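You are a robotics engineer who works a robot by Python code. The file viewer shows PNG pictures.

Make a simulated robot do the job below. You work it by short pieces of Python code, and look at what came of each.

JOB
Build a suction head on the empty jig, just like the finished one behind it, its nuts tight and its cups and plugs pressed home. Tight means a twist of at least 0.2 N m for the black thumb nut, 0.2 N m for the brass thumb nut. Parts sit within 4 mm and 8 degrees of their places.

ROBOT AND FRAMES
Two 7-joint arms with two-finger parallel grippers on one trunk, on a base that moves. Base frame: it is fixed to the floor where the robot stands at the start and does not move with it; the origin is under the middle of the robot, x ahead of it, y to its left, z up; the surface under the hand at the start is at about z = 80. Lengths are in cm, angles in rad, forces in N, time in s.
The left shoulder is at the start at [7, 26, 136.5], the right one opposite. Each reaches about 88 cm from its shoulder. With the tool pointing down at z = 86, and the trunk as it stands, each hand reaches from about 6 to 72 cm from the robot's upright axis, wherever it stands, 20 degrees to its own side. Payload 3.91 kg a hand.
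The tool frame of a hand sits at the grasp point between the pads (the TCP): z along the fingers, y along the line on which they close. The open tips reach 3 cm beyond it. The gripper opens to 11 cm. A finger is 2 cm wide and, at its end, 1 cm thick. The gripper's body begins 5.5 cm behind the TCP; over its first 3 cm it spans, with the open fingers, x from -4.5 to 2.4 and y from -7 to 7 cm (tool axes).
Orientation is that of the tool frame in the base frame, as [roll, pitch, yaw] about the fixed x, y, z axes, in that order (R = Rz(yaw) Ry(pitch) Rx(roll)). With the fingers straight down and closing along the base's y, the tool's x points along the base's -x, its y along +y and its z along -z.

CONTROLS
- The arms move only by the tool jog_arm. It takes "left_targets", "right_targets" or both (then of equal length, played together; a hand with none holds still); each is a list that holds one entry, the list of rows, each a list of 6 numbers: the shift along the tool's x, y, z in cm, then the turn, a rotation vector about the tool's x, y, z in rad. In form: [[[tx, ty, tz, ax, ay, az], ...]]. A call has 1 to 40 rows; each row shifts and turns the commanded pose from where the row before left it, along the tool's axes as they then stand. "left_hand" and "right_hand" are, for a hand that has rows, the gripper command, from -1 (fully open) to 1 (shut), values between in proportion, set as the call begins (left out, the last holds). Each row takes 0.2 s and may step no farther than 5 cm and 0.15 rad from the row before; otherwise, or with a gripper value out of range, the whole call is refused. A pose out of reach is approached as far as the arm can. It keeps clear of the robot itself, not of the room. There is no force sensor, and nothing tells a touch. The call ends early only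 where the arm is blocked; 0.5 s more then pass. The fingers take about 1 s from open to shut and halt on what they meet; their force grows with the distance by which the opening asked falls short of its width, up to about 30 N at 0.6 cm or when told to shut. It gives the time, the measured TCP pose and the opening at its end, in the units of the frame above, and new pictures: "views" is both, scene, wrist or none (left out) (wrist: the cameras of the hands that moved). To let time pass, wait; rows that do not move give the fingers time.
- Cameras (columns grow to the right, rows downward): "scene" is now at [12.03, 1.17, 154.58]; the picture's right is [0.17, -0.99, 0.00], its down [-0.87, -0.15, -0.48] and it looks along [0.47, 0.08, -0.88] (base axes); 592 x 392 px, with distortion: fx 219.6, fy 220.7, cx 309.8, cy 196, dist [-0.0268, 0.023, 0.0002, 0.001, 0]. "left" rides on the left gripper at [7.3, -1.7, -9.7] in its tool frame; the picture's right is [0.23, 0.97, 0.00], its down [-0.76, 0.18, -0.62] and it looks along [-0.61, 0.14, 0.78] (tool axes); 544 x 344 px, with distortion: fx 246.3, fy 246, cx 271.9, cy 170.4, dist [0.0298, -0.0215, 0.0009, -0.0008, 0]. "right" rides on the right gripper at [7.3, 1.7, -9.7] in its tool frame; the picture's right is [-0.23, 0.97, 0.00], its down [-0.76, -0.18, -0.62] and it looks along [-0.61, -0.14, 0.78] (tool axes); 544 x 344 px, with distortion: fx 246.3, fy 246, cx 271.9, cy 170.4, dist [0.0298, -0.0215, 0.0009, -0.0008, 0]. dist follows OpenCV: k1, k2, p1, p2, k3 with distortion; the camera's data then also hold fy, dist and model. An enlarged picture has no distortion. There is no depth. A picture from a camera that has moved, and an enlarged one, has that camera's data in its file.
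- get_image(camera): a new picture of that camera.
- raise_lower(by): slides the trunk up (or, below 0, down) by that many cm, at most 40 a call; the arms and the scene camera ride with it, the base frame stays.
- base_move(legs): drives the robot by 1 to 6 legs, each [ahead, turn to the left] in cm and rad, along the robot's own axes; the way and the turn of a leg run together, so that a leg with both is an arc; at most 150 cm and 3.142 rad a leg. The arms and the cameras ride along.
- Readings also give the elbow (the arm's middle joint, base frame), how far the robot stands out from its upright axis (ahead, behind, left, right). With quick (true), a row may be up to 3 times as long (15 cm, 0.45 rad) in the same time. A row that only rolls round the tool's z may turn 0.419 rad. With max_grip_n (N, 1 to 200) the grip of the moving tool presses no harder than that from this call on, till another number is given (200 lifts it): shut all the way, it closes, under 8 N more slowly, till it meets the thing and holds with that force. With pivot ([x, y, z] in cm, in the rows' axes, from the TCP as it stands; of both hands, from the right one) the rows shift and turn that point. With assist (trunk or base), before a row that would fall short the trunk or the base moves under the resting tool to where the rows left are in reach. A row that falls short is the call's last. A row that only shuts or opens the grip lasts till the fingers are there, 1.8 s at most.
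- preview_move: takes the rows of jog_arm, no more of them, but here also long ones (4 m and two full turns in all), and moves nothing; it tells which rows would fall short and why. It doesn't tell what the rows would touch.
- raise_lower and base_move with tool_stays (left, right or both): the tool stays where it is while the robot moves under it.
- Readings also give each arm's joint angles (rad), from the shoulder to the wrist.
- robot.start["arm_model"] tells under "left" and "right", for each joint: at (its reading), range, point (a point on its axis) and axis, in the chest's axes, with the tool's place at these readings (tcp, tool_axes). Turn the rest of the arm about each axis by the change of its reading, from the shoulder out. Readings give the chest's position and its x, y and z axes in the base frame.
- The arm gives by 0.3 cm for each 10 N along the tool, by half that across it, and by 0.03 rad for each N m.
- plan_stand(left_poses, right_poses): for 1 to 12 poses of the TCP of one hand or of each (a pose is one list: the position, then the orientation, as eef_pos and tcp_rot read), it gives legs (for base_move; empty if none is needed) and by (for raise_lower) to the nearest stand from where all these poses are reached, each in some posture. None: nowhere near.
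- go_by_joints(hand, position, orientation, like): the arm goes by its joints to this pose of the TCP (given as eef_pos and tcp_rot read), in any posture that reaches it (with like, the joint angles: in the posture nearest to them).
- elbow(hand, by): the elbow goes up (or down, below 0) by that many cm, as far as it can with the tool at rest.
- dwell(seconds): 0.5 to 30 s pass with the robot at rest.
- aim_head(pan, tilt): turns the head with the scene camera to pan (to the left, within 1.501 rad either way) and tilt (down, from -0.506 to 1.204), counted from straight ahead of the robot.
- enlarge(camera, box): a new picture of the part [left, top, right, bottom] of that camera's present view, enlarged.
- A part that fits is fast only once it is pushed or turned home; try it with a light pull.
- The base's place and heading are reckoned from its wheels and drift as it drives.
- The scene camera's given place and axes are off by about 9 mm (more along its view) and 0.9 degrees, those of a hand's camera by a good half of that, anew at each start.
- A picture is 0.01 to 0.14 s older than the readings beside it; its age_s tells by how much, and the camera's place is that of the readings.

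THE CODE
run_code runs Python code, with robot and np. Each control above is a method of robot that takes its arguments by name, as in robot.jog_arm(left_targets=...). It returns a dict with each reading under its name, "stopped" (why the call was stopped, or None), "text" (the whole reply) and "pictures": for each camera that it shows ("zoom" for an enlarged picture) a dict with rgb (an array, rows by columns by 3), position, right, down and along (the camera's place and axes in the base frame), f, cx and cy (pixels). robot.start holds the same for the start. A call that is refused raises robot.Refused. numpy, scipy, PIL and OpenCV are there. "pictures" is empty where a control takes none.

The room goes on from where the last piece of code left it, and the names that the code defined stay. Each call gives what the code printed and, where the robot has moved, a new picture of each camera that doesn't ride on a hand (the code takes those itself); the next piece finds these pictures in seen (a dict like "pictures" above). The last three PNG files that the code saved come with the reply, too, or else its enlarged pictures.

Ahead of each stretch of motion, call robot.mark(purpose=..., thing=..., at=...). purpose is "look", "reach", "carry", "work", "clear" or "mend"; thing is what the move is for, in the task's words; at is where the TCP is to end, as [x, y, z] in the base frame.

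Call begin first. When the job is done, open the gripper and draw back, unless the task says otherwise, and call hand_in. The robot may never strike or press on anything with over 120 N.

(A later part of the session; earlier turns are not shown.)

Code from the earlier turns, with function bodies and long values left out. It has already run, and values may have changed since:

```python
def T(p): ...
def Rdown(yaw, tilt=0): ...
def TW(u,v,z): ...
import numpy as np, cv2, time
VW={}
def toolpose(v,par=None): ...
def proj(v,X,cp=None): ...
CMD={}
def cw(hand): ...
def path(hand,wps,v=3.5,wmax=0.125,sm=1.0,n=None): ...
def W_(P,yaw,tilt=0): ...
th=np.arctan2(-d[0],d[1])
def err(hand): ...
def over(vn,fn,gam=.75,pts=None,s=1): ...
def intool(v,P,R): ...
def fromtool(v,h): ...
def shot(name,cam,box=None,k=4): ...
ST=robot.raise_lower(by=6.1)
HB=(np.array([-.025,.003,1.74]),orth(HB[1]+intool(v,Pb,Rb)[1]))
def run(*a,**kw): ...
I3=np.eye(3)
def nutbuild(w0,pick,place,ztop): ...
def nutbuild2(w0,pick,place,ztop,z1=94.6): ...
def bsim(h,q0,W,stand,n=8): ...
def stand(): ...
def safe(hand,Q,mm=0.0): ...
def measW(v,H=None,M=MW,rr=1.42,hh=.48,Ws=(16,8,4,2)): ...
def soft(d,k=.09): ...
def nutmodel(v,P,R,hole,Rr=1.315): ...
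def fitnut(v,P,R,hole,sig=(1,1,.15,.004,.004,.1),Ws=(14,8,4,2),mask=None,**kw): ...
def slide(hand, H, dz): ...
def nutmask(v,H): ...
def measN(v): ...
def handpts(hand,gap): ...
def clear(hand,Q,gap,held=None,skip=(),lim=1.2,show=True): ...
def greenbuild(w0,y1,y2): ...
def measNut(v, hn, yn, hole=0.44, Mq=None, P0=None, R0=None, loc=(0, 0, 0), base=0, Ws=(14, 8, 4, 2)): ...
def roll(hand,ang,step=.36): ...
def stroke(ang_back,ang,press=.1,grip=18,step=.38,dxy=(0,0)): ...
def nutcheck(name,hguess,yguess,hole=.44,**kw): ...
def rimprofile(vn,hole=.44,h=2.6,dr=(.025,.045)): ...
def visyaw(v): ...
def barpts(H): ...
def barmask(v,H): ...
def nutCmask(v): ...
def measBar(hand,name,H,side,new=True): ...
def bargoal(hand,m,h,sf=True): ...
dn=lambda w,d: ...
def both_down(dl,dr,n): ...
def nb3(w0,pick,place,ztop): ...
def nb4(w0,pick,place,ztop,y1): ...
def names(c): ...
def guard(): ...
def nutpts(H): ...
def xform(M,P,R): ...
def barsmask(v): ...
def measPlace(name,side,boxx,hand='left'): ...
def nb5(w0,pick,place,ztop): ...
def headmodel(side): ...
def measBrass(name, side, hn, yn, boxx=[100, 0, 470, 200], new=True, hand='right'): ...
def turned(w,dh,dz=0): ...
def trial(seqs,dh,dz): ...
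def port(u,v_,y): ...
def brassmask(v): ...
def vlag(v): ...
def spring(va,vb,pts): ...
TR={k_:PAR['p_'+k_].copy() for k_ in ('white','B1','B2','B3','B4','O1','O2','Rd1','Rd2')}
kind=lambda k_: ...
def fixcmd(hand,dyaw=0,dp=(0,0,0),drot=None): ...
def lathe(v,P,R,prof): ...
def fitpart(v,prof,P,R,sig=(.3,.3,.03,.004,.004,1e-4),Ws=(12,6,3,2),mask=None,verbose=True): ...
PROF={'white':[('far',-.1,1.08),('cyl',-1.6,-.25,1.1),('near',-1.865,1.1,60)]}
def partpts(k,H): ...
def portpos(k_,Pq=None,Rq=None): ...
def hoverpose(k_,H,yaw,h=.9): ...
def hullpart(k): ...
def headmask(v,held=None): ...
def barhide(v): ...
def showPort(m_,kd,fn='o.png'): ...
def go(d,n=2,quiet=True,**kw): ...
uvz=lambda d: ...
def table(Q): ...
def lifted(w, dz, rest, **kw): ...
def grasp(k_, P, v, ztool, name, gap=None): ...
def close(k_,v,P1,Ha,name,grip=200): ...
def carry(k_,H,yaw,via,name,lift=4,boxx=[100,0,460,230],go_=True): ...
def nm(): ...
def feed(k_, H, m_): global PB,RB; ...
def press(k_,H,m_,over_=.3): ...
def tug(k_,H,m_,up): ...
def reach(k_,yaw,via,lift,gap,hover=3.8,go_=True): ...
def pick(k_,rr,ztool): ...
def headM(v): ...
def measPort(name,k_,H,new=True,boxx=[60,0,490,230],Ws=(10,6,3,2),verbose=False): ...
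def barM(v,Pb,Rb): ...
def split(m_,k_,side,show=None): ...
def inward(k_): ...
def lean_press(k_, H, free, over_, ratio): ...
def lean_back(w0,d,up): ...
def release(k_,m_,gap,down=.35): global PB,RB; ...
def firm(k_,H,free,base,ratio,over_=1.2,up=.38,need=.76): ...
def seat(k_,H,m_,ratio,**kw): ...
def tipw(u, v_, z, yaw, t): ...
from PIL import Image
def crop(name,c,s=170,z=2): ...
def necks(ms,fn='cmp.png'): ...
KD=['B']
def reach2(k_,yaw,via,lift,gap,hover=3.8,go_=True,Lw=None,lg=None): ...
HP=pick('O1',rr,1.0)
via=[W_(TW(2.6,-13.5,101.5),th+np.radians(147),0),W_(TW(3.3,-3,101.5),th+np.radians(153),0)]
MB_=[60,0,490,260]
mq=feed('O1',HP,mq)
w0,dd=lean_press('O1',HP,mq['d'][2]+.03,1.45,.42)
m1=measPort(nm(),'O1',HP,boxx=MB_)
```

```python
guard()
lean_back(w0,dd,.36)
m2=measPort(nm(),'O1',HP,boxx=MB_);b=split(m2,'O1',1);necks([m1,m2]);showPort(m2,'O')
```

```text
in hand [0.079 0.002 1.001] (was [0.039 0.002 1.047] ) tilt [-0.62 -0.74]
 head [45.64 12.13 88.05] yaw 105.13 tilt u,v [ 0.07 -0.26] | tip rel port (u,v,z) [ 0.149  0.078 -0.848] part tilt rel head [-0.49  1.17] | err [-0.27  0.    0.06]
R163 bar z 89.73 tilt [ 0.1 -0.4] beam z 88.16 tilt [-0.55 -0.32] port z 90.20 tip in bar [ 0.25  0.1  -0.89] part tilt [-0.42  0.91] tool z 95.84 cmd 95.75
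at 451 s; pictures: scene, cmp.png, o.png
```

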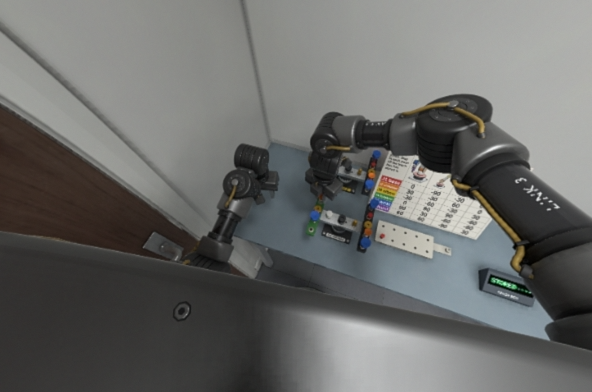

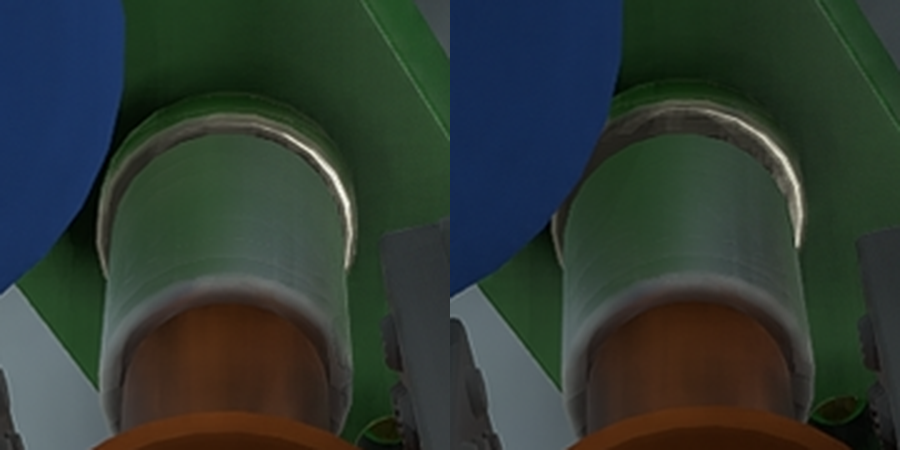

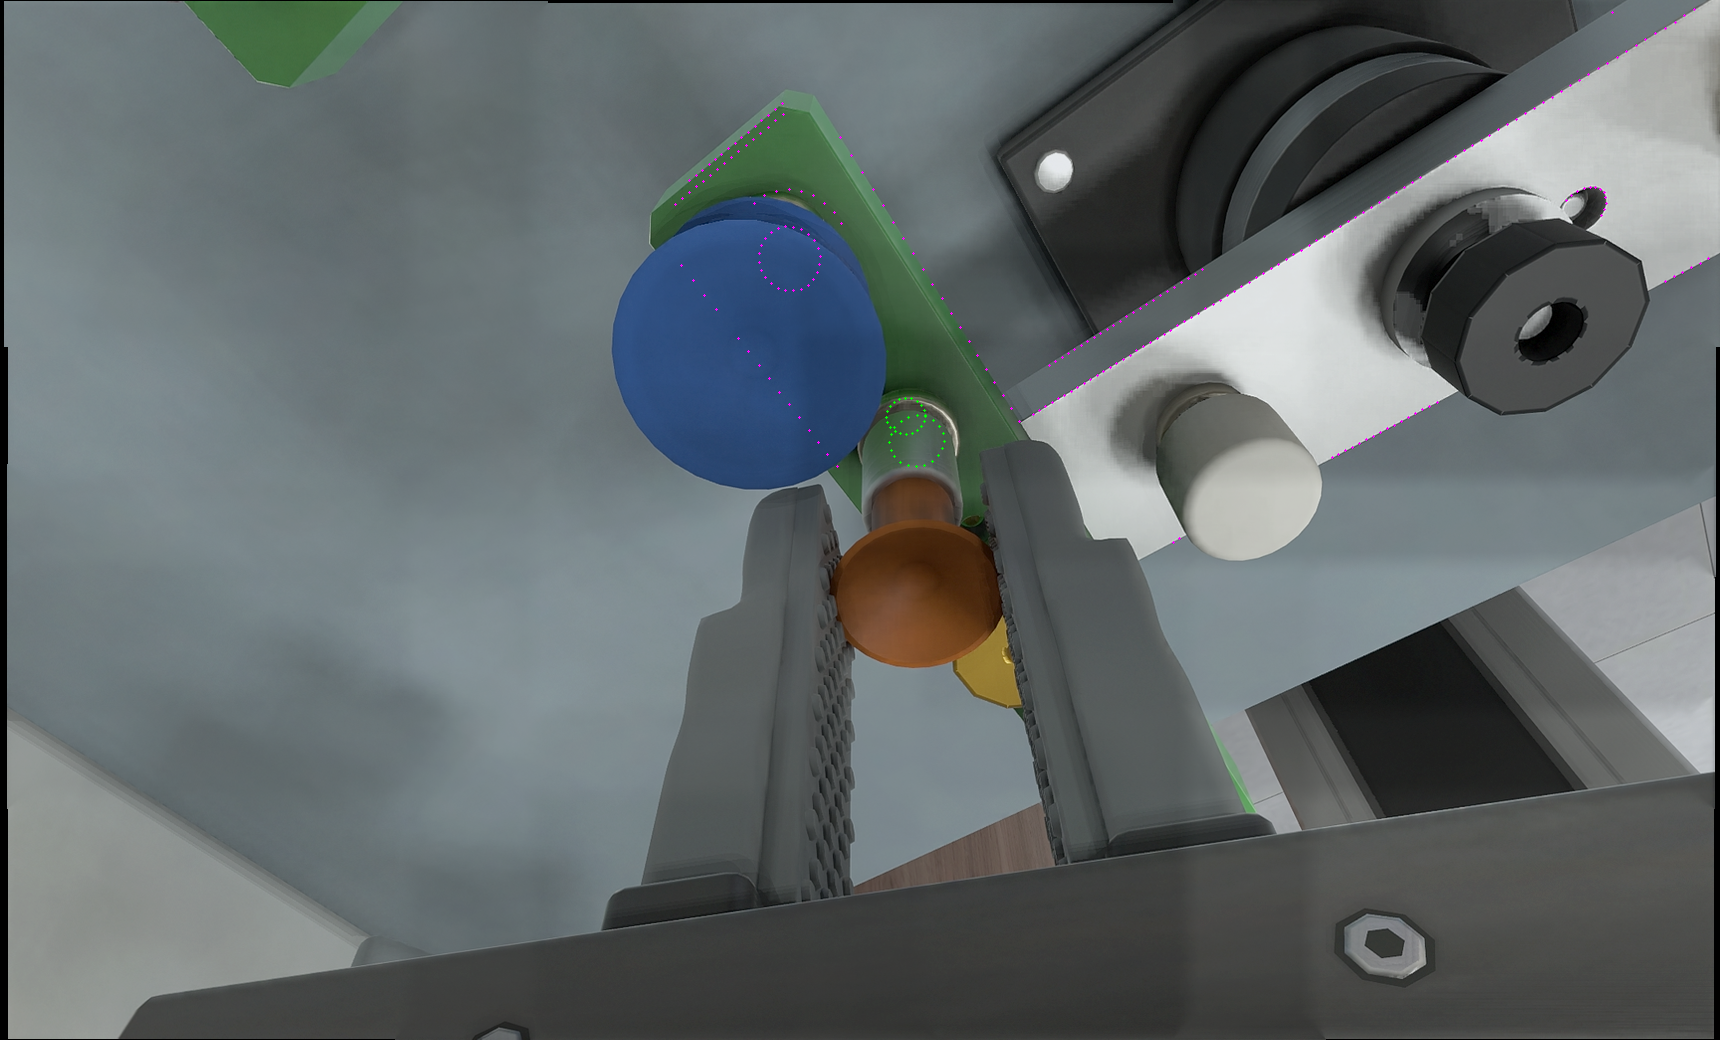

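```python
guard()
from scipy.ndimage import map_coordinates
import matplotlib;matplotlib.use('Agg')
import matplotlib.pyplot as plt
def prof1(name,H,L):
    v=VW[name];P,R=fromtool(v,H);c=P+R@[0,0,-L];Pt,Rt=toolpose(v);cam=np.array(v['position']) if 'position' in v else None
    d=Rt@np.array([7.3,1.7,0]);d/=np.linalg.norm(d);e=np.cross([0,0,1],d);ss=np.linspace(.45,1.35,181);out=[]
    for an in np.radians(np.linspace(-18,18,9)):
        dd_=d*np.cos(an)+e*np.sin(an);px=proj(v,c+ss[:,None]*dd_);im=v['rgb'].astype(float).mean(2);out.append(map_coordinates(im,[px[:,1],px[:,0]],order=1))
    return ss,np.mean(out,0)
HB=(np.array([-.015,0,.9]),HP[1]*0+intool(VW['R135'],*fromtool(VW['R135'],HP))[1])
fig,ax=plt.subplots(2,1,figsize=(12,10))
for i,(n,lab) in enumerate([(127,'f lean20'),(129,'f lean25'),(132,'f 21'),(134,'f 35'),(136,'OK 47'),(137,'latched free'),(138,'latched pull')]):
    ss,p=prof1('R%d'%n,HB,4.3);ax[0].plot(ss,p+30*i,label='%d %s'%(n,lab))
for i,(n,lab) in enumerate([(144,'O2 28'),(145,'O2 42'),(146,'O2 pull'),(147,'O2 free'),(162,'O1 f 37'),(163,'O1 pulled out')]):
    ss,p=prof1('R%d'%n,HP,4.33);ax[1].plot(ss,p+30*i,label='%d %s'%(n,lab))
for a_ in ax: a_.legend();a_.grid()
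plt.savefig('p.png')
def big(ns,H,L):
    return np.hstack([np.array(crop('R%d'%n,(lambda PR:PR[0]+PR[1]@[0,0,-L+.0])(fromtool(VW['R%d'%n],H)),62,2.5))[:200] for n in ns])
Image.fromarray(np.vstack([big([127,132,134,136,137],HB,4.3),big([144,145,146,162,163],HP,4.33)])).save('cmp.png')
```

```text
Traceback (most recent call last):
  File "code250", line 3, in <module>
    import matplotlib;matplotlib.use('Agg')
    ^^^^^^^^^^^^^^^^^
ModuleNotFoundError: No module named 'matplotlib'
at 451 s; pictures: none, as the robot has not moved
```

```python
guard()
def prof1(name,H,L):
    v=VW[name];P,R=fromtool(v,H);c=P+R@[0,0,-L];Pt,Rt=toolpose(v)
    d=Rt@np.array([7.3,1.7,0]);d/=np.linalg.norm(d);e=np.cross([0,0,1],d);ss=np.linspace(.5,1.3,320);out=[]
    for an in np.radians(np.linspace(-35,35,70)):
        dd_=d*np.cos(an)+e*np.sin(an);px=proj(v,c+ss[:,None]*dd_);out.append(np.stack([map_coordinates(v['rgb'][...,k].astype(float),[px[:,1],px[:,0]],order=1) for k in range(3)],-1))
    return np.array(out)
HB=(np.array([-.015,0,.9]),np.diag([1,1,1.])@HP[1]);HB=(HB[0],np.round(HP[1],0) if False else HP[1])
Hs=lambda H,z,x=0:(np.array([x,0,z]),intool(VW['R135'],np.zeros(3),I3)[1])
from PIL import ImageDraw
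strips=[]
for n,lab,H,L in [(127,'B4 f lean20',Hs(0,.9,-.015),4.3),(129,'B4 f lean25',Hs(0,.9,-.015),4.3),(132,'B4 f 21',Hs(0,.9,-.015),4.3),(134,'B4 f 35',Hs(0,.9,-.015),4.3),(136,'B4 OK 47',Hs(0,.9,-.015),4.3),(137,'B4 free',Hs(0,.9,-.015),4.3),(138,'B4 pull',Hs(0,.9,-.015),4.3),(144,'O2 28',Hs(0,1.04,.15),4.33),(145,'O2 42',Hs(0,1.04,.15),4.33),(146,'O2 pull',Hs(0,1.04,.15),4.33),(162,'O1 f 37',Hs(0,1.0,.12),4.33),(163,'O1 out',Hs(0,1.0,.12),4.33)]:
    s_=np.clip(prof1('R%d'%n,H,L)*1.5,0,255).astype(np.uint8);im=Image.fromarray(s_).resize((960,80));ImageDraw.Draw(im).text((4,4),lab,fill=(255,0,0));strips.append(np.array(im));strips.append(np.full((3,960,3),255,np.uint8))
Image.fromarray(np.vstack(strips)).save('p.png')
```

```text
at 451 s; pictures: p.png
```

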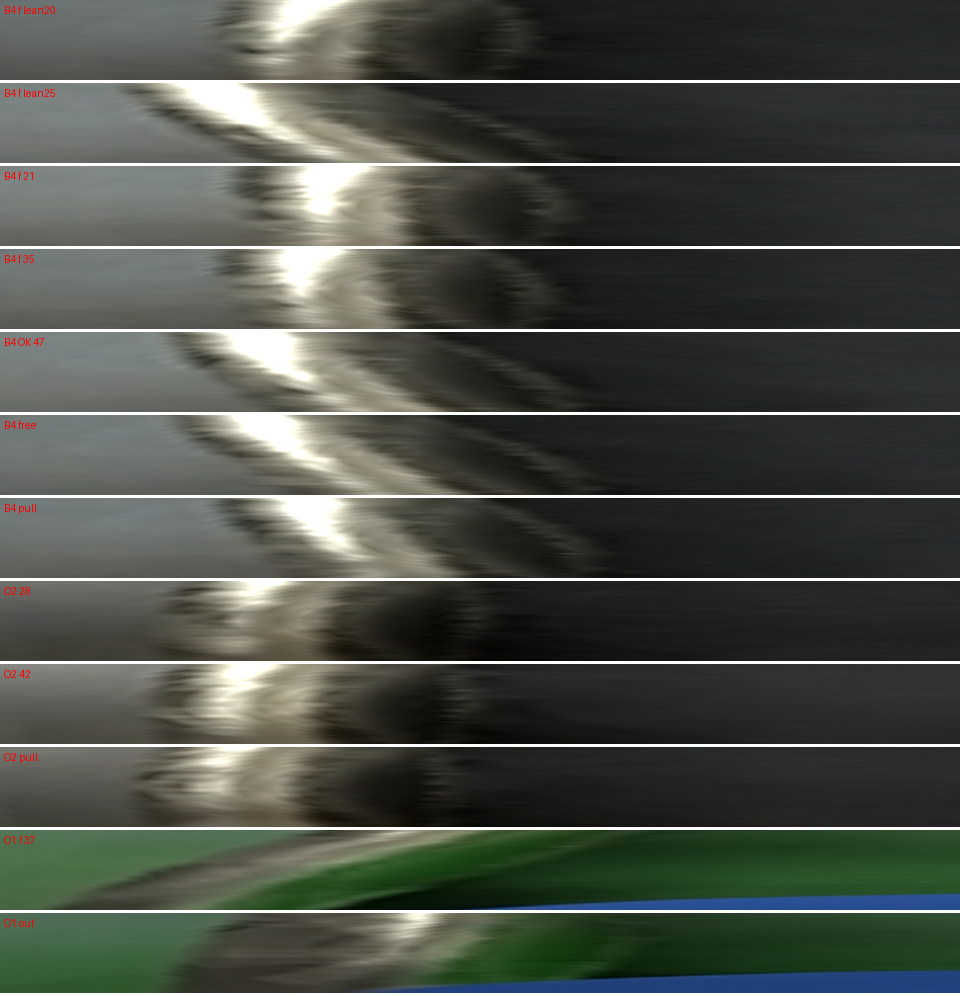

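```python
guard()
ims=[np.array(Image.fromarray(VW[n]['rgb']).crop((950,0,1720,450))) for n in ('R161','R162')]
ims2=[np.array(Image.fromarray(VW[n]['rgb']).crop((400,380,1170,830))) for n in ('R153','R154')]
Image.fromarray(np.vstack([np.hstack(ims),np.hstack(ims2)])).save('p.png')
z=robot.enlarge(camera='scene',box=[290,180,390,260]);Image.fromarray(z['pictures']['zoom']['rgb']).resize((1000,800),Image.LANCZOS).save('s.png')
vL=shot('L5','left',[0,100,200,300],k=4);Image.fromarray(vL['rgb']).save('l.png')
```

```text
at 451 s; pictures: p.png, s.png, l.png
```

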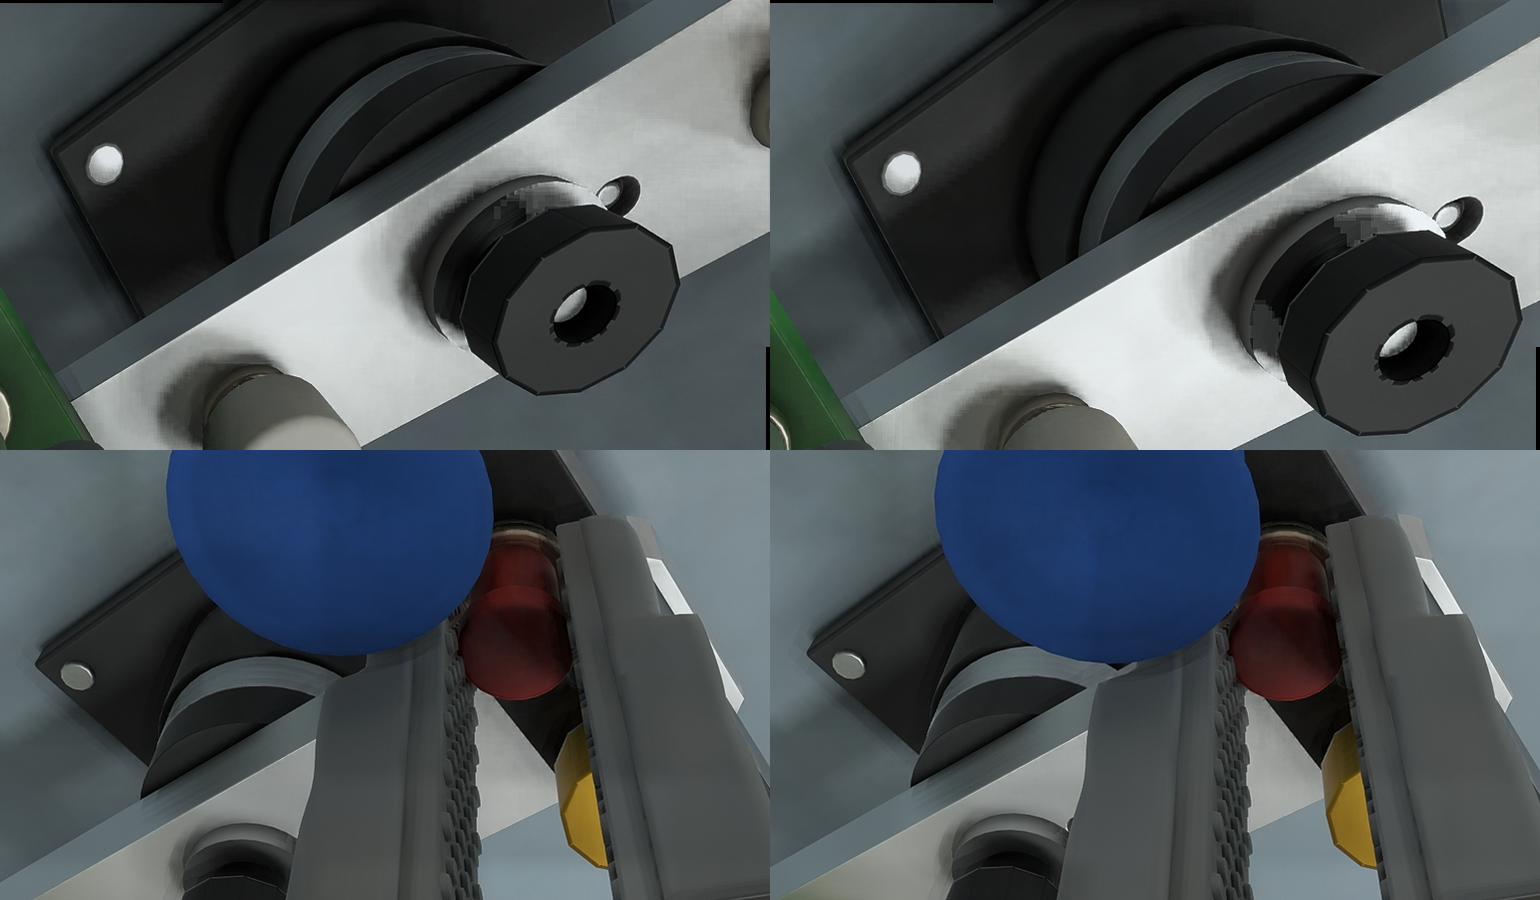

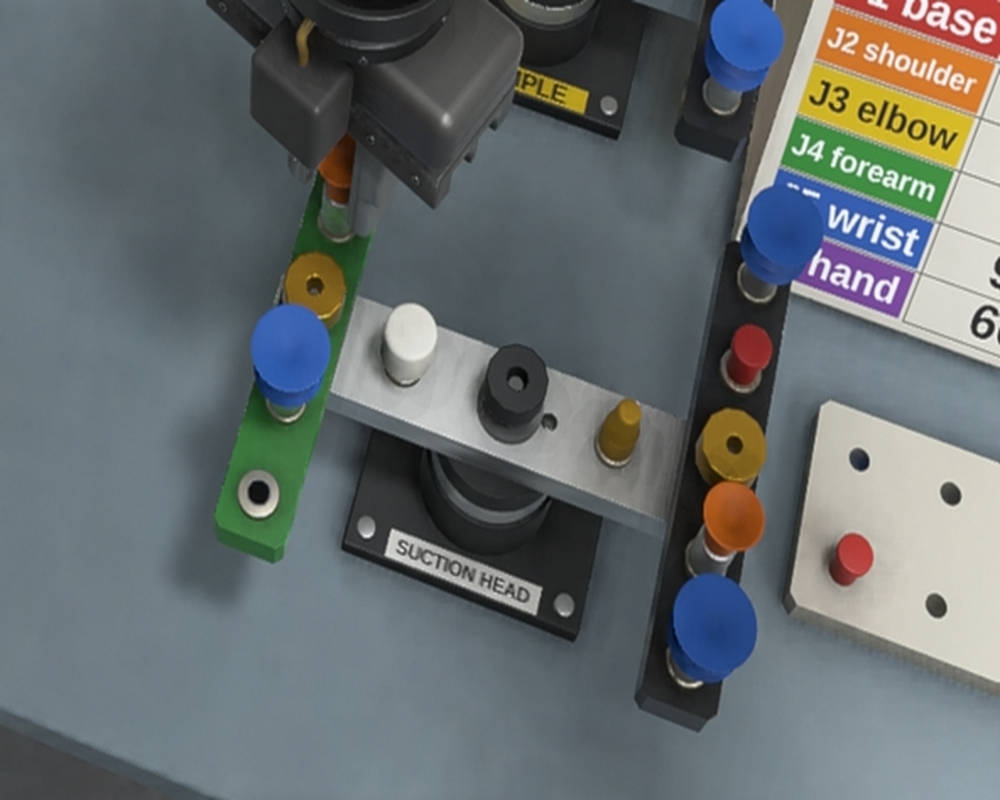

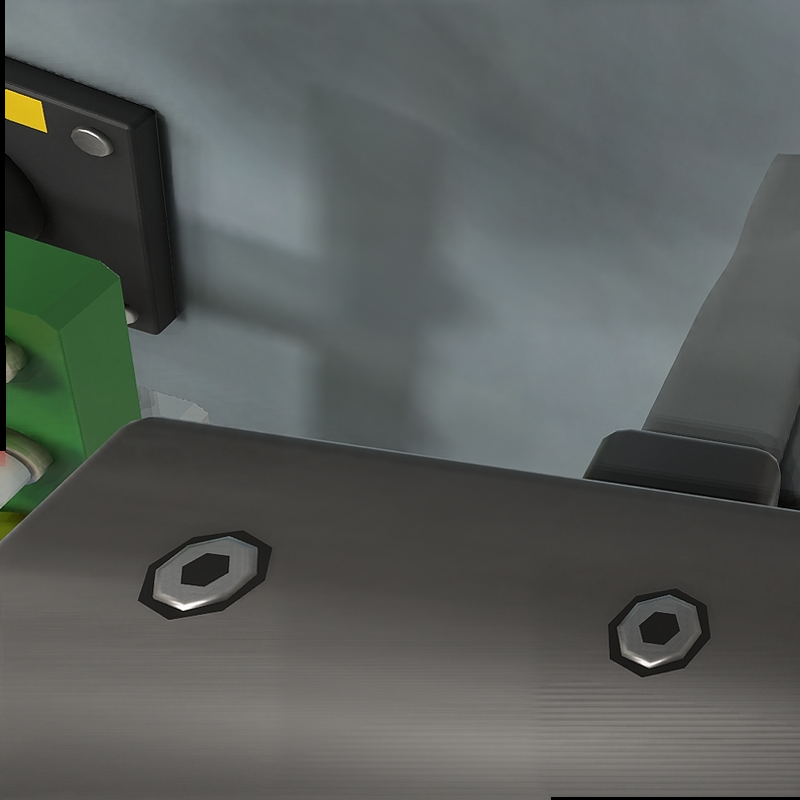

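```python
guard()
robot.mark(purpose='work',thing='orange cup (press home)',at=list(cw('right')[:3]-[0,0,.5]))
w=cw('right');w0=dn(w,.42);n_,r_=inward('O1');dd=np.r_[n_[:2]*1.75*.55,-1.75,0,0]
run(right=np.array([w0,w0+dd*.35,w0+dd*.7,w0+dd,w0+dd,w0+dd]),quiet=True)
print(ST['stopped'],err('right'))
m1=measPort(nm(),'O1',HP,boxx=MB_);showPort(m1,'O')
```

```text
None [-0.0927  1.1992  1.4407]
 in hand [ 0.088 -0.005  0.945] (was [0.039 0.002 1.047] ) tilt [-0.91 -3.45]
 head [45.68 12.32 88.14] yaw 104.35 tilt u,v [0.05 0.37] | tip rel port (u,v,z) [ 0.005  0.135 -1.564] part tilt rel head [-0.35  2.2 ] | err [-0.09  1.2   1.44]
at 452 s; pictures: scene, o.png
```

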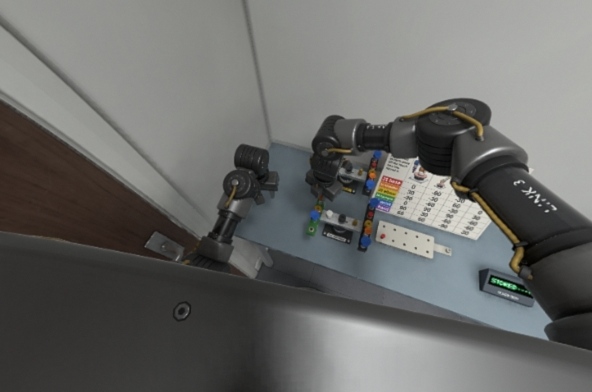

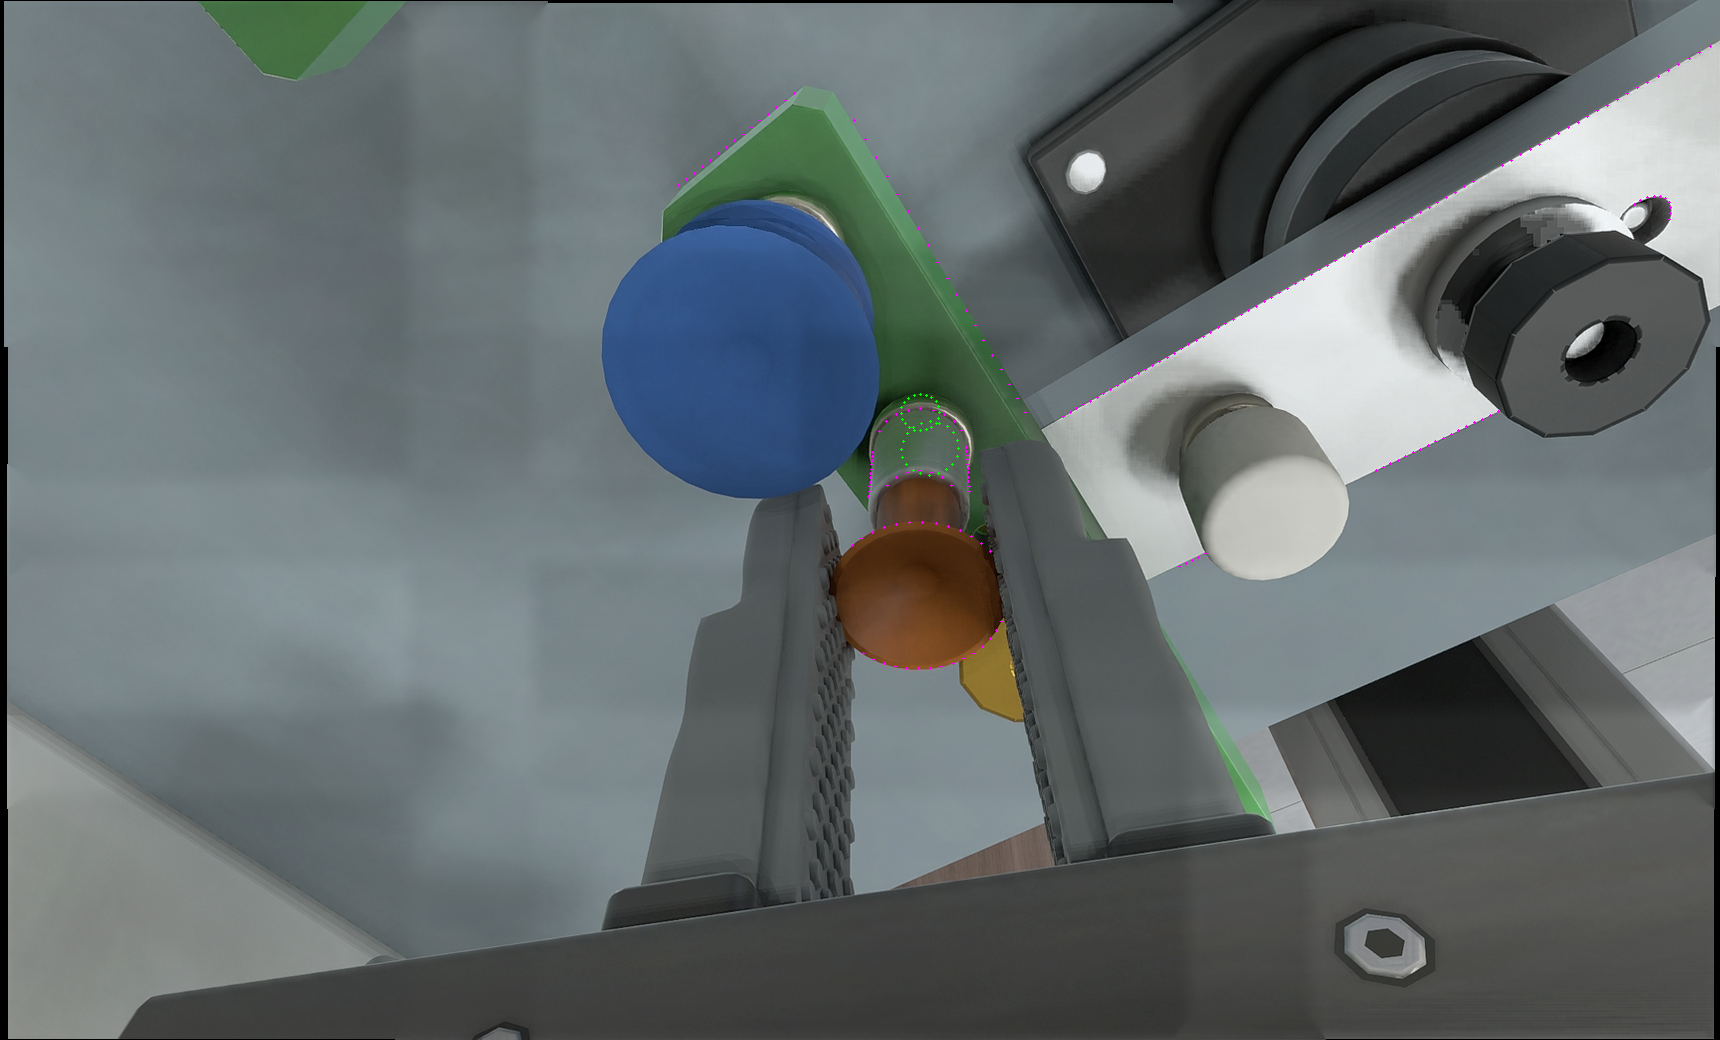

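```python
guard()
run(right=np.array([w0+dd*.62,w0+dd*.28,w0+dd*.06,w0]),quiet=True)
m2=measPort(nm(),'O1',HP,boxx=MB_)
go([0,0,.27],n=2)
m3=measPort(nm(),'O1',HP,boxx=MB_);necks([m1,m2,m3]);showPort(m3,'O')
for x in (m1,m2,m3): print(x['P'].round(2),toolpose(x['v'])[0].round(2),x['v']['cmd'][:3].round(2))
```

```text
in hand [ 0.076 -0.001  0.985] (was [0.039 0.002 1.047] ) tilt [-0.52 -1.92]
 head [45.64 12.29 88.23] yaw 105.21 tilt u,v [-0.52  0.53] | tip rel port (u,v,z) [ 0.027 -0.049 -1.386] part tilt rel head [0.43 0.77] | err [-0.36 -0.03 -0.01]
 in hand [ 0.081 -0.002  0.99 ] (was [0.039 0.002 1.047] ) tilt [-0.57 -1.25]
 head [45.73 12.23 88.08] yaw 105.27 tilt u,v [-0.53  0.25] | tip rel port (u,v,z) [ 0.088 -0.06  -1.248] part tilt rel head [0.19 0.47] | err [-0.15 -0.07 -0.28]
[46.87 22.11 94.11] [46.77 22.09 95.05] [46.91 20.91 93.58]
[46.79 21.81 94.39] [46.71 21.81 95.37] [47.04 21.87 95.33]
[46.92 21.69 94.42] [46.84 21.68 95.41] [47.04 21.87 95.6 ]
at 454 s; pictures: scene, cmp.png, o.png
```

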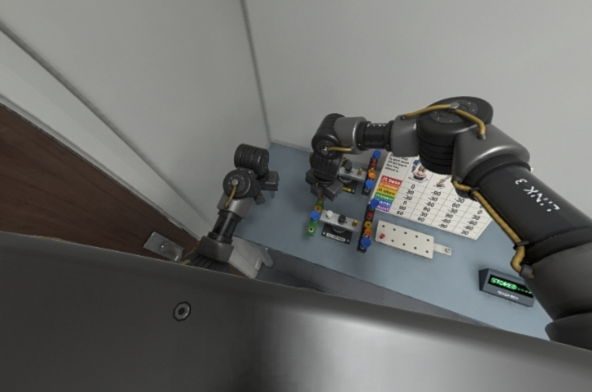

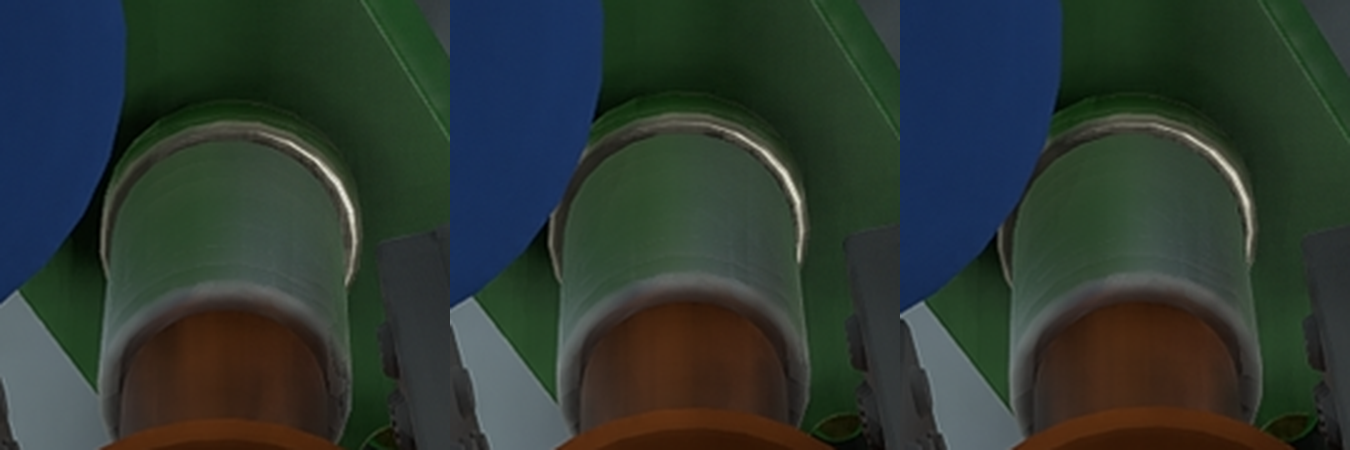

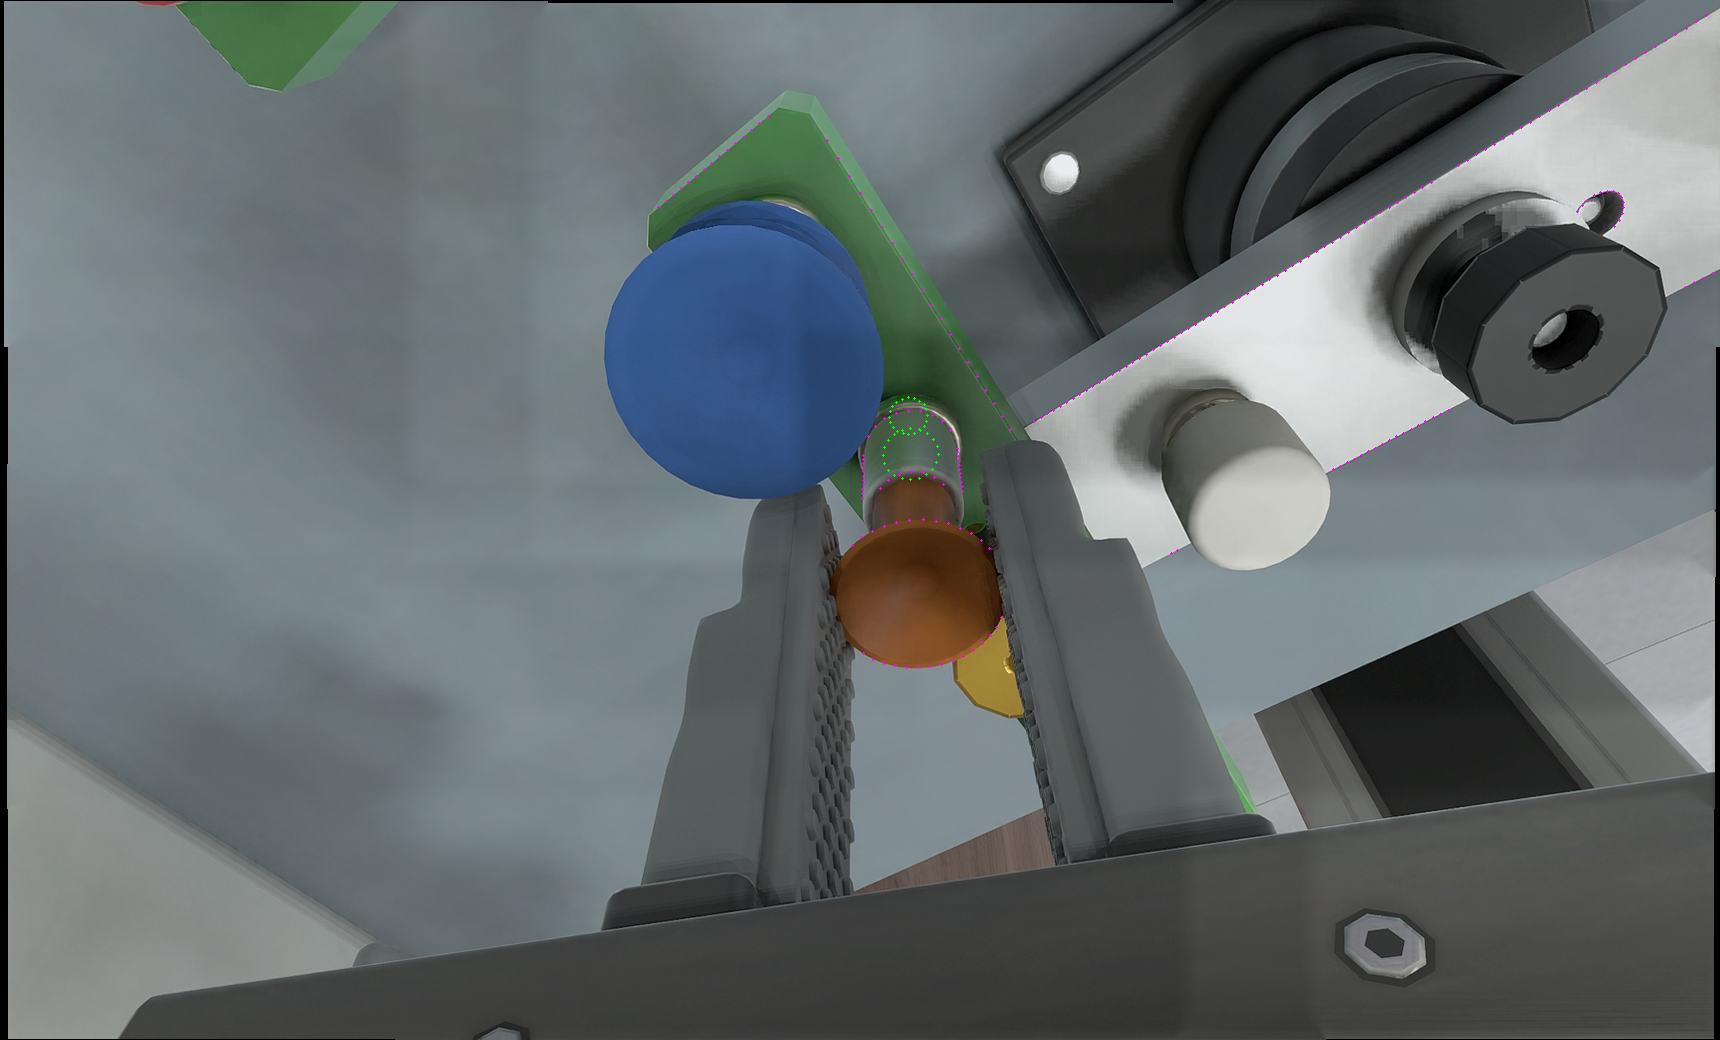

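```python
guard()
release('O1',m3,3.1,down=.27)
wr=cw('right');gr=W_(TR['Rd1']+[0,0,4.3],th+np.radians(150),0)
def mkQ(gr):
    Q=path('right',[wr+[0,0,3.7,0,0],W_(TW(3.4,-4,98.6),th+np.radians(156),0),W_(TW(2.8,-13.0,97.6),th+np.radians(152),0),W_(TW(1.9,-16.1,93.0),th+np.radians(150),0),gr+[0,0,1.4,0,0]]);Q=Q[np.argmax(Q[:,2]>wr[2]+2.5):]
    return np.vstack([wr+[0,0,.6,0,0],wr+[0,0,2.0,0,0],Q[:-1],gr+[0,0,.9,0,0],gr+[0,0,.2,0,0],gr])
Q=mkQ(gr);table(Q);clear('right',Q,3.1,lim=1.6);safe('right',Q)
for yw in (100,110,120,130,140,150):
    keep=CMD['right'];w=W_(TR['Rd1']+[0,0,1.75],th+np.radians(yw),0);CMD['right']=dict(w=w+[0,0,8,0,0]);print(yw,end=' ');clear('right',np.array([w+[0,0,4,0,0],w]),3.1,lim=2.5,skip=('tray','tRd1'));CMD['right']=keep
```

```text
[[  3.9   8.9  95.9 158. ]
 [  3.9   8.9  97.3 158. ]
 [  3.9   8.4  98.4 157.9]
 [  3.7   5.5  98.9 157.5]
 [  3.6   2.   98.8 156.9]
 [  3.5  -1.5  98.7 156.4]
 [  3.3  -5.1  98.5 155.5]
 [  3.1  -8.6  98.1 154. ]
 [  2.8 -12.   97.6 152.4]
 [  2.4 -14.4  95.5 151.1]
 [  1.9 -15.9  92.4 150.1]
 [  1.8 -16.1  89.5 150. ]
 [  1.8 -16.1  88.4 150. ]
 [  1.8 -16.1  87.7 150. ]
 [  1.8 -16.1  87.5 150. ]]
  near: [('nutL', 1.44, 'row 0', 'hand'), ('tRd1', 1.49, 'row 14', 'hand'), ('pB2', 0.76, 'row 2', 'hand'), ('pB3', 0.75, 'row 8', 'hand'), ('pRd2', 1.18, 'row 14', 'hand'), ('pO1', 0.2, 'row 0', 'hand')]
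  model: wall,body,j6,j5,j4,j7 [1.   0.23 1.61 0.23 0.57 2.5 ] end q [ 1.21  0.46 -2.1   1.6  -0.88 -0.34  0.2 ] elbow [  0. -34. 129.]
preview {'right': 15} every row is in reach
100   near: [('blackbar', 1.1, 'row 1', 'hand'), ('nutR', 1.88, 'row 1', 'hand'), ('pB3', 2.27, 'row 1', 'hand'), ('pRd2', 1.86, 'row 1', 'hand')]
110   near: [('blackbar', 1.03, 'row 1', 'hand'), ('nutR', 1.73, 'row 1', 'hand'), ('pB3', 1.49, 'row 1', 'hand'), ('pRd2', 2.18, 'row 1', 'hand')]
120   near: [('blackbar', 0.92, 'row 1', 'hand'), ('nutR', 1.38, 'row 1', 'hand'), ('pB3', 1.13, 'row 1', 'hand'), ('pRd2', 2.23, 'row 1', 'hand')]
130   near: [('blackbar', 0.47, 'row 1', 'hand'), ('nutR', 1.41, 'row 1', 'hand'), ('pB3', 1.36, 'row 1', 'hand'), ('pRd2', 1.23, 'row 1', 'hand')]
140   near: [('blackbar', 0.39, 'row 1', 'hand'), ('nutR', 1.8, 'row 1', 'hand'), ('pB3', 1.65, 'row 1', 'hand'), ('pRd2', 0.53, 'row 1', 'hand')]
150   near: [('beam', 2.21, 'row 1', 'hand'), ('blackbar', 0.39, 'row 1', 'hand'), ('nutR', 1.45, 'row 1', 'hand'), ('pB3', 1.7, 'row 1', 'hand'), ('pRd2', 0.7, 'row 1', 'hand')]
at 456 s; pictures: scene
```

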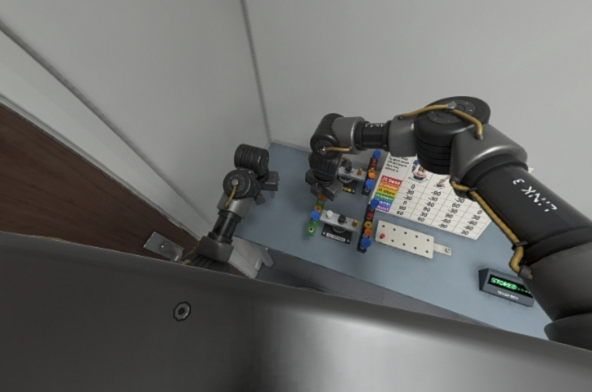

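```python
guard()
p=handpts('right',3.1)
for z0,z1 in ((-30,-16),(-16,-12),(-12,-9.5),(-9.5,-8.4),(-8.4,-5.4),(-5.4,-2),(-2,3.1)):
    q=p[(p[:,2]>=z0)&(p[:,2]<z1)]
    if len(q): print(z0,z1,len(q),q.min(0).round(1),q.max(0).round(1))
for t in (0,.12):
  for yw in (80,90,100,110,120):
    keep=CMD['right'];Rt=Rdown(th+np.radians(yw),t);w=W_(TR['Rd1']-Rt@[0,0,1.75],th+np.radians(yw),t);CMD['right']=dict(w=w+[0,0,8,0,0]);print(t,yw,end=' ');clear('right',np.array([w+[0,0,4,0,0],w]),2.8,lim=2.5,skip=('tRd1',));CMD['right']=keep
vs=shot('S9','scene',[280,120,380,220],k=6);Image.fromarray(vs['rgb']).resize((1000,1000),Image.LANCZOS).save('s.png')
```

```text
-16 -12 4 [  6.1  -0.1 -12.2] [  9.9   3.5 -12.2]
-8.4 -5.4 27 [-4.5 -5.7 -8.4] [ 9.9  5.7 -5.5]
-5.4 -2 6 [-1.  -3.2 -3. ] [ 1.   3.2 -3. ]
-2 3.1 42 [-1.  -3.2  0. ] [1.  3.2 3. ]
0 80   near: [('blackbar', 1.1, 'row 1', 'hand'), ('nutR', 1.36, 'row 1', 'hand'), ('tray', 0.69, 'row 1', 'hand'), ('pRd2', 2.37, 'row 1', 'hand')]
0 90   near: [('blackbar', 1.32, 'row 1', 'hand'), ('nutR', 1.44, 'row 1', 'hand'), ('tray', 0.69, 'row 1', 'hand'), ('pRd2', 1.94, 'row 1', 'hand')]
0 100   near: [('blackbar', 1.1, 'row 1', 'hand'), ('nutR', 1.88, 'row 1', 'hand'), ('tray', 0.69, 'row 1', 'hand'), ('pB3', 2.27, 'row 1', 'hand'), ('pRd2', 1.86, 'row 1', 'hand')]
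0 110   near: [('blackbar', 1.03, 'row 1', 'hand'), ('nutR', 1.73, 'row 1', 'hand'), ('tray', 0.69, 'row 1', 'hand'), ('pB3', 1.49, 'row 1', 'hand'), ('pRd2', 2.18, 'row 1', 'hand')]
0 120   near: [('blackbar', 0.92, 'row 1', 'hand'), ('nutR', 1.38, 'row 1', 'hand'), ('tray', 0.69, 'row 1', 'hand'), ('pB3', 1.13, 'row 1', 'hand'), ('pRd2', 2.23, 'row 1', 'hand')]
0.12 80   near: [('blackbar', 2.11, 'row 1', 'hand'), ('nutR', 2.17, 'row 1', 'hand'), ('tray', 0.58, 'row 1', 'hand')]
0.12 90   near: [('blackbar', 2.33, 'row 1', 'hand'), ('nutR', 2.34, 'row 1', 'hand'), ('tray', 0.58, 'row 1', 'hand')]
0.12 100   near: [('blackbar', 2.11, 'row 1', 'hand'), ('tray', 0.58, 'row 1', 'hand')]
0.12 110   near: [('blackbar', 2.0, 'row 1', 'hand'), ('tray', 0.58, 'row 1', 'hand'), ('pB3', 2.27, 'row 1', 'hand')]
0.12 120   near: [('blackbar', 1.72, 'row 1', 'hand'), ('nutR', 2.27, 'row 1', 'hand'), ('tray', 0.58, 'row 1', 'hand'), ('pB3', 1.63, 'row 1', 'hand')]
at 456 s; pictures: s.png
```

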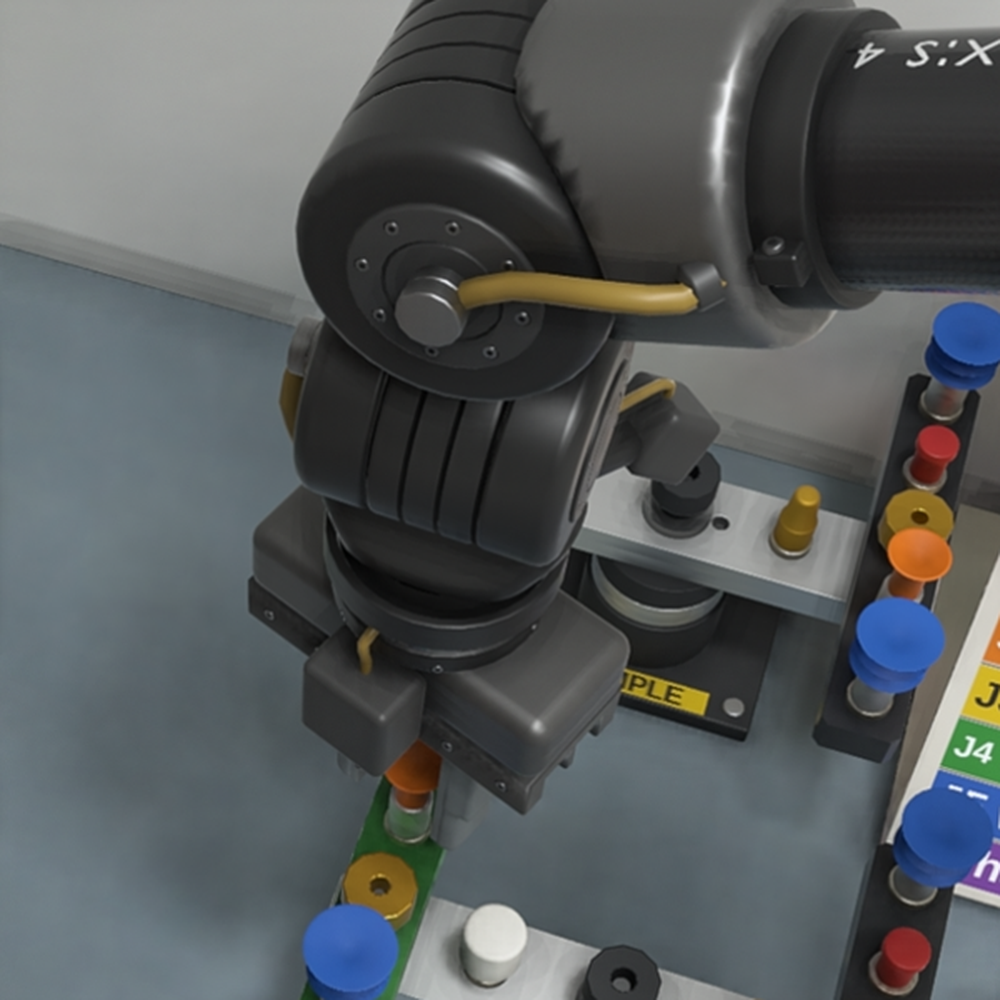

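```python
guard()
_hp=handpts
def boxpts(x,y,z,s=.7):
    gx,gy,gz=[np.linspace(a,b,max(2,int((b-a)/s)+1)) for a,b in (x,y,z)];G=np.array(np.meshgrid(gx,gy,gz)).reshape(3,-1).T
    return G[(G[:,0]==x[0])|(G[:,0]==x[1])|(G[:,1]==y[0])|(G[:,1]==y[1])|(G[:,2]==z[1])]
BODY=np.vstack([boxpts((-2.4,2.4),(-7,7),(-10,-5.5)),boxpts((-4.5,-2.4),(-2.2,2.2),(-10.5,-5.5))])
def handpts(hand,gap): return np.vstack([_hp(hand,gap)[lambda_mask(hand,gap)],BODY])
def lambda_mask(hand,gap):
    p=_hp(hand,gap);return (p[:,2]>-5.4)|(p[:,0]>3)
gr=W_(TR['Rd1']+[0,0,4.3],th+np.radians(103),0)
Q=path('right',[wr+[0,0,3.7,0,0],W_(TW(3.2,-4,98.8),th+np.radians(137),0),W_(TW(2.3,-13.0,97.8),th+np.radians(114),0),W_(TW(1.8,-16.1,93.0),th+np.radians(103),0),gr+[0,0,1.4,0,0]]);Q=Q[np.argmax(Q[:,2]>wr[2]+2.5):]
Q=np.vstack([wr+[0,0,.6,0,0],wr+[0,0,2.0,0,0],Q[:-1],gr+[0,0,.9,0,0],gr+[0,0,.2,0,0],gr])
table(Q);c=clear('right',np.vstack([Q,dn(gr,2.55)]),3.1,lim=1.6,skip=('pO1',));c2=clear('right',Q,3.1,lim=1.0)
if c>.45 and safe('right',Q):
    robot.mark(purpose='reach',thing='red plug',at=list(TR['Rd1']+[0,0,1.75]))
    print(run(right=Q,quiet=True));v=shot(nm(),'right',[190,50,390,210],k=5)
    P,R=fitpart(v,PROF['Rd'],TR['Rd1'],I3,sig=(.3,.3,.03,.002,.002,1e-4));print(' moved',(P-TR['Rd1']).round(2),'in tool',intool(v,P,R)[0].round(2));over(v['name'],'o.png');rr=(v,P)
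    vs=shot('S10','scene',[340,170,440,270],k=6);Image.fromarray(vs['rgb']).resize((1000,1000),Image.LANCZOS).save('s.png')
```

```text
[[  3.9   8.9  95.9 158. ]
 [  3.9   8.9  97.3 158. ]
 [  3.9   8.5  98.3 157.4]
 [  3.7   5.8  99.  153. ]
 [  3.5   2.4  98.9 147.4]
 [  3.4  -1.1  98.9 141.8]
 [  3.2  -4.3  98.7 135.9]
 [  2.9  -7.1  98.5 129. ]
 [  2.6  -9.9  98.1 121.9]
 [  2.3 -12.6  97.6 114.9]
 [  2.  -14.6  95.3 108.3]
 [  1.8 -16.   92.3 103.5]
 [  1.8 -16.1  89.4 103. ]
 [  1.8 -16.1  88.4 103. ]
 [  1.8 -16.1  87.7 103. ]
 [  1.8 -16.1  87.5 103. ]]
  near: [('blackbar', 0.96, 'row 16', 'hand'), ('nutL', 1.44, 'row 0', 'hand'), ('tray', 0.69, 'row 16', 'hand'), ('tRd1', 0.74, 'row 16', 'hand'), ('pB2', 0.76, 'row 2', 'hand'), ('pB3', 0.93, 'row 8', 'hand')]
  near: [('pB2', 0.76, 'row 2', 'hand'), ('pB3', 0.93, 'row 8', 'hand'), ('pO1', 0.2, 'row 0', 'hand')]
  model: wall,body,j6,j5,j4,j7 [1.   0.23 1.57 0.2  0.56 1.85] end q [ 1.14  0.49 -1.97  1.58 -0.97 -0.39  0.96] elbow [ -1. -36. 127.]
preview {'right': 16} every row is in reach
True
fit R167 P [51.578 -2.765 83.237] rpy [ 0.   -0.01 -0.  ] sd [0.009 0.016 0.028 0.002 0.002 0.   ] 17:-0.0/0.1 8:0.0/0.1 6:-0.1/0.2 6:0.0/0.3
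 moved [-0.04 -0.01  0.  ] in tool [-0.06 -0.2   4.44]
at 459 s; pictures: scene, o.png, s.png
```

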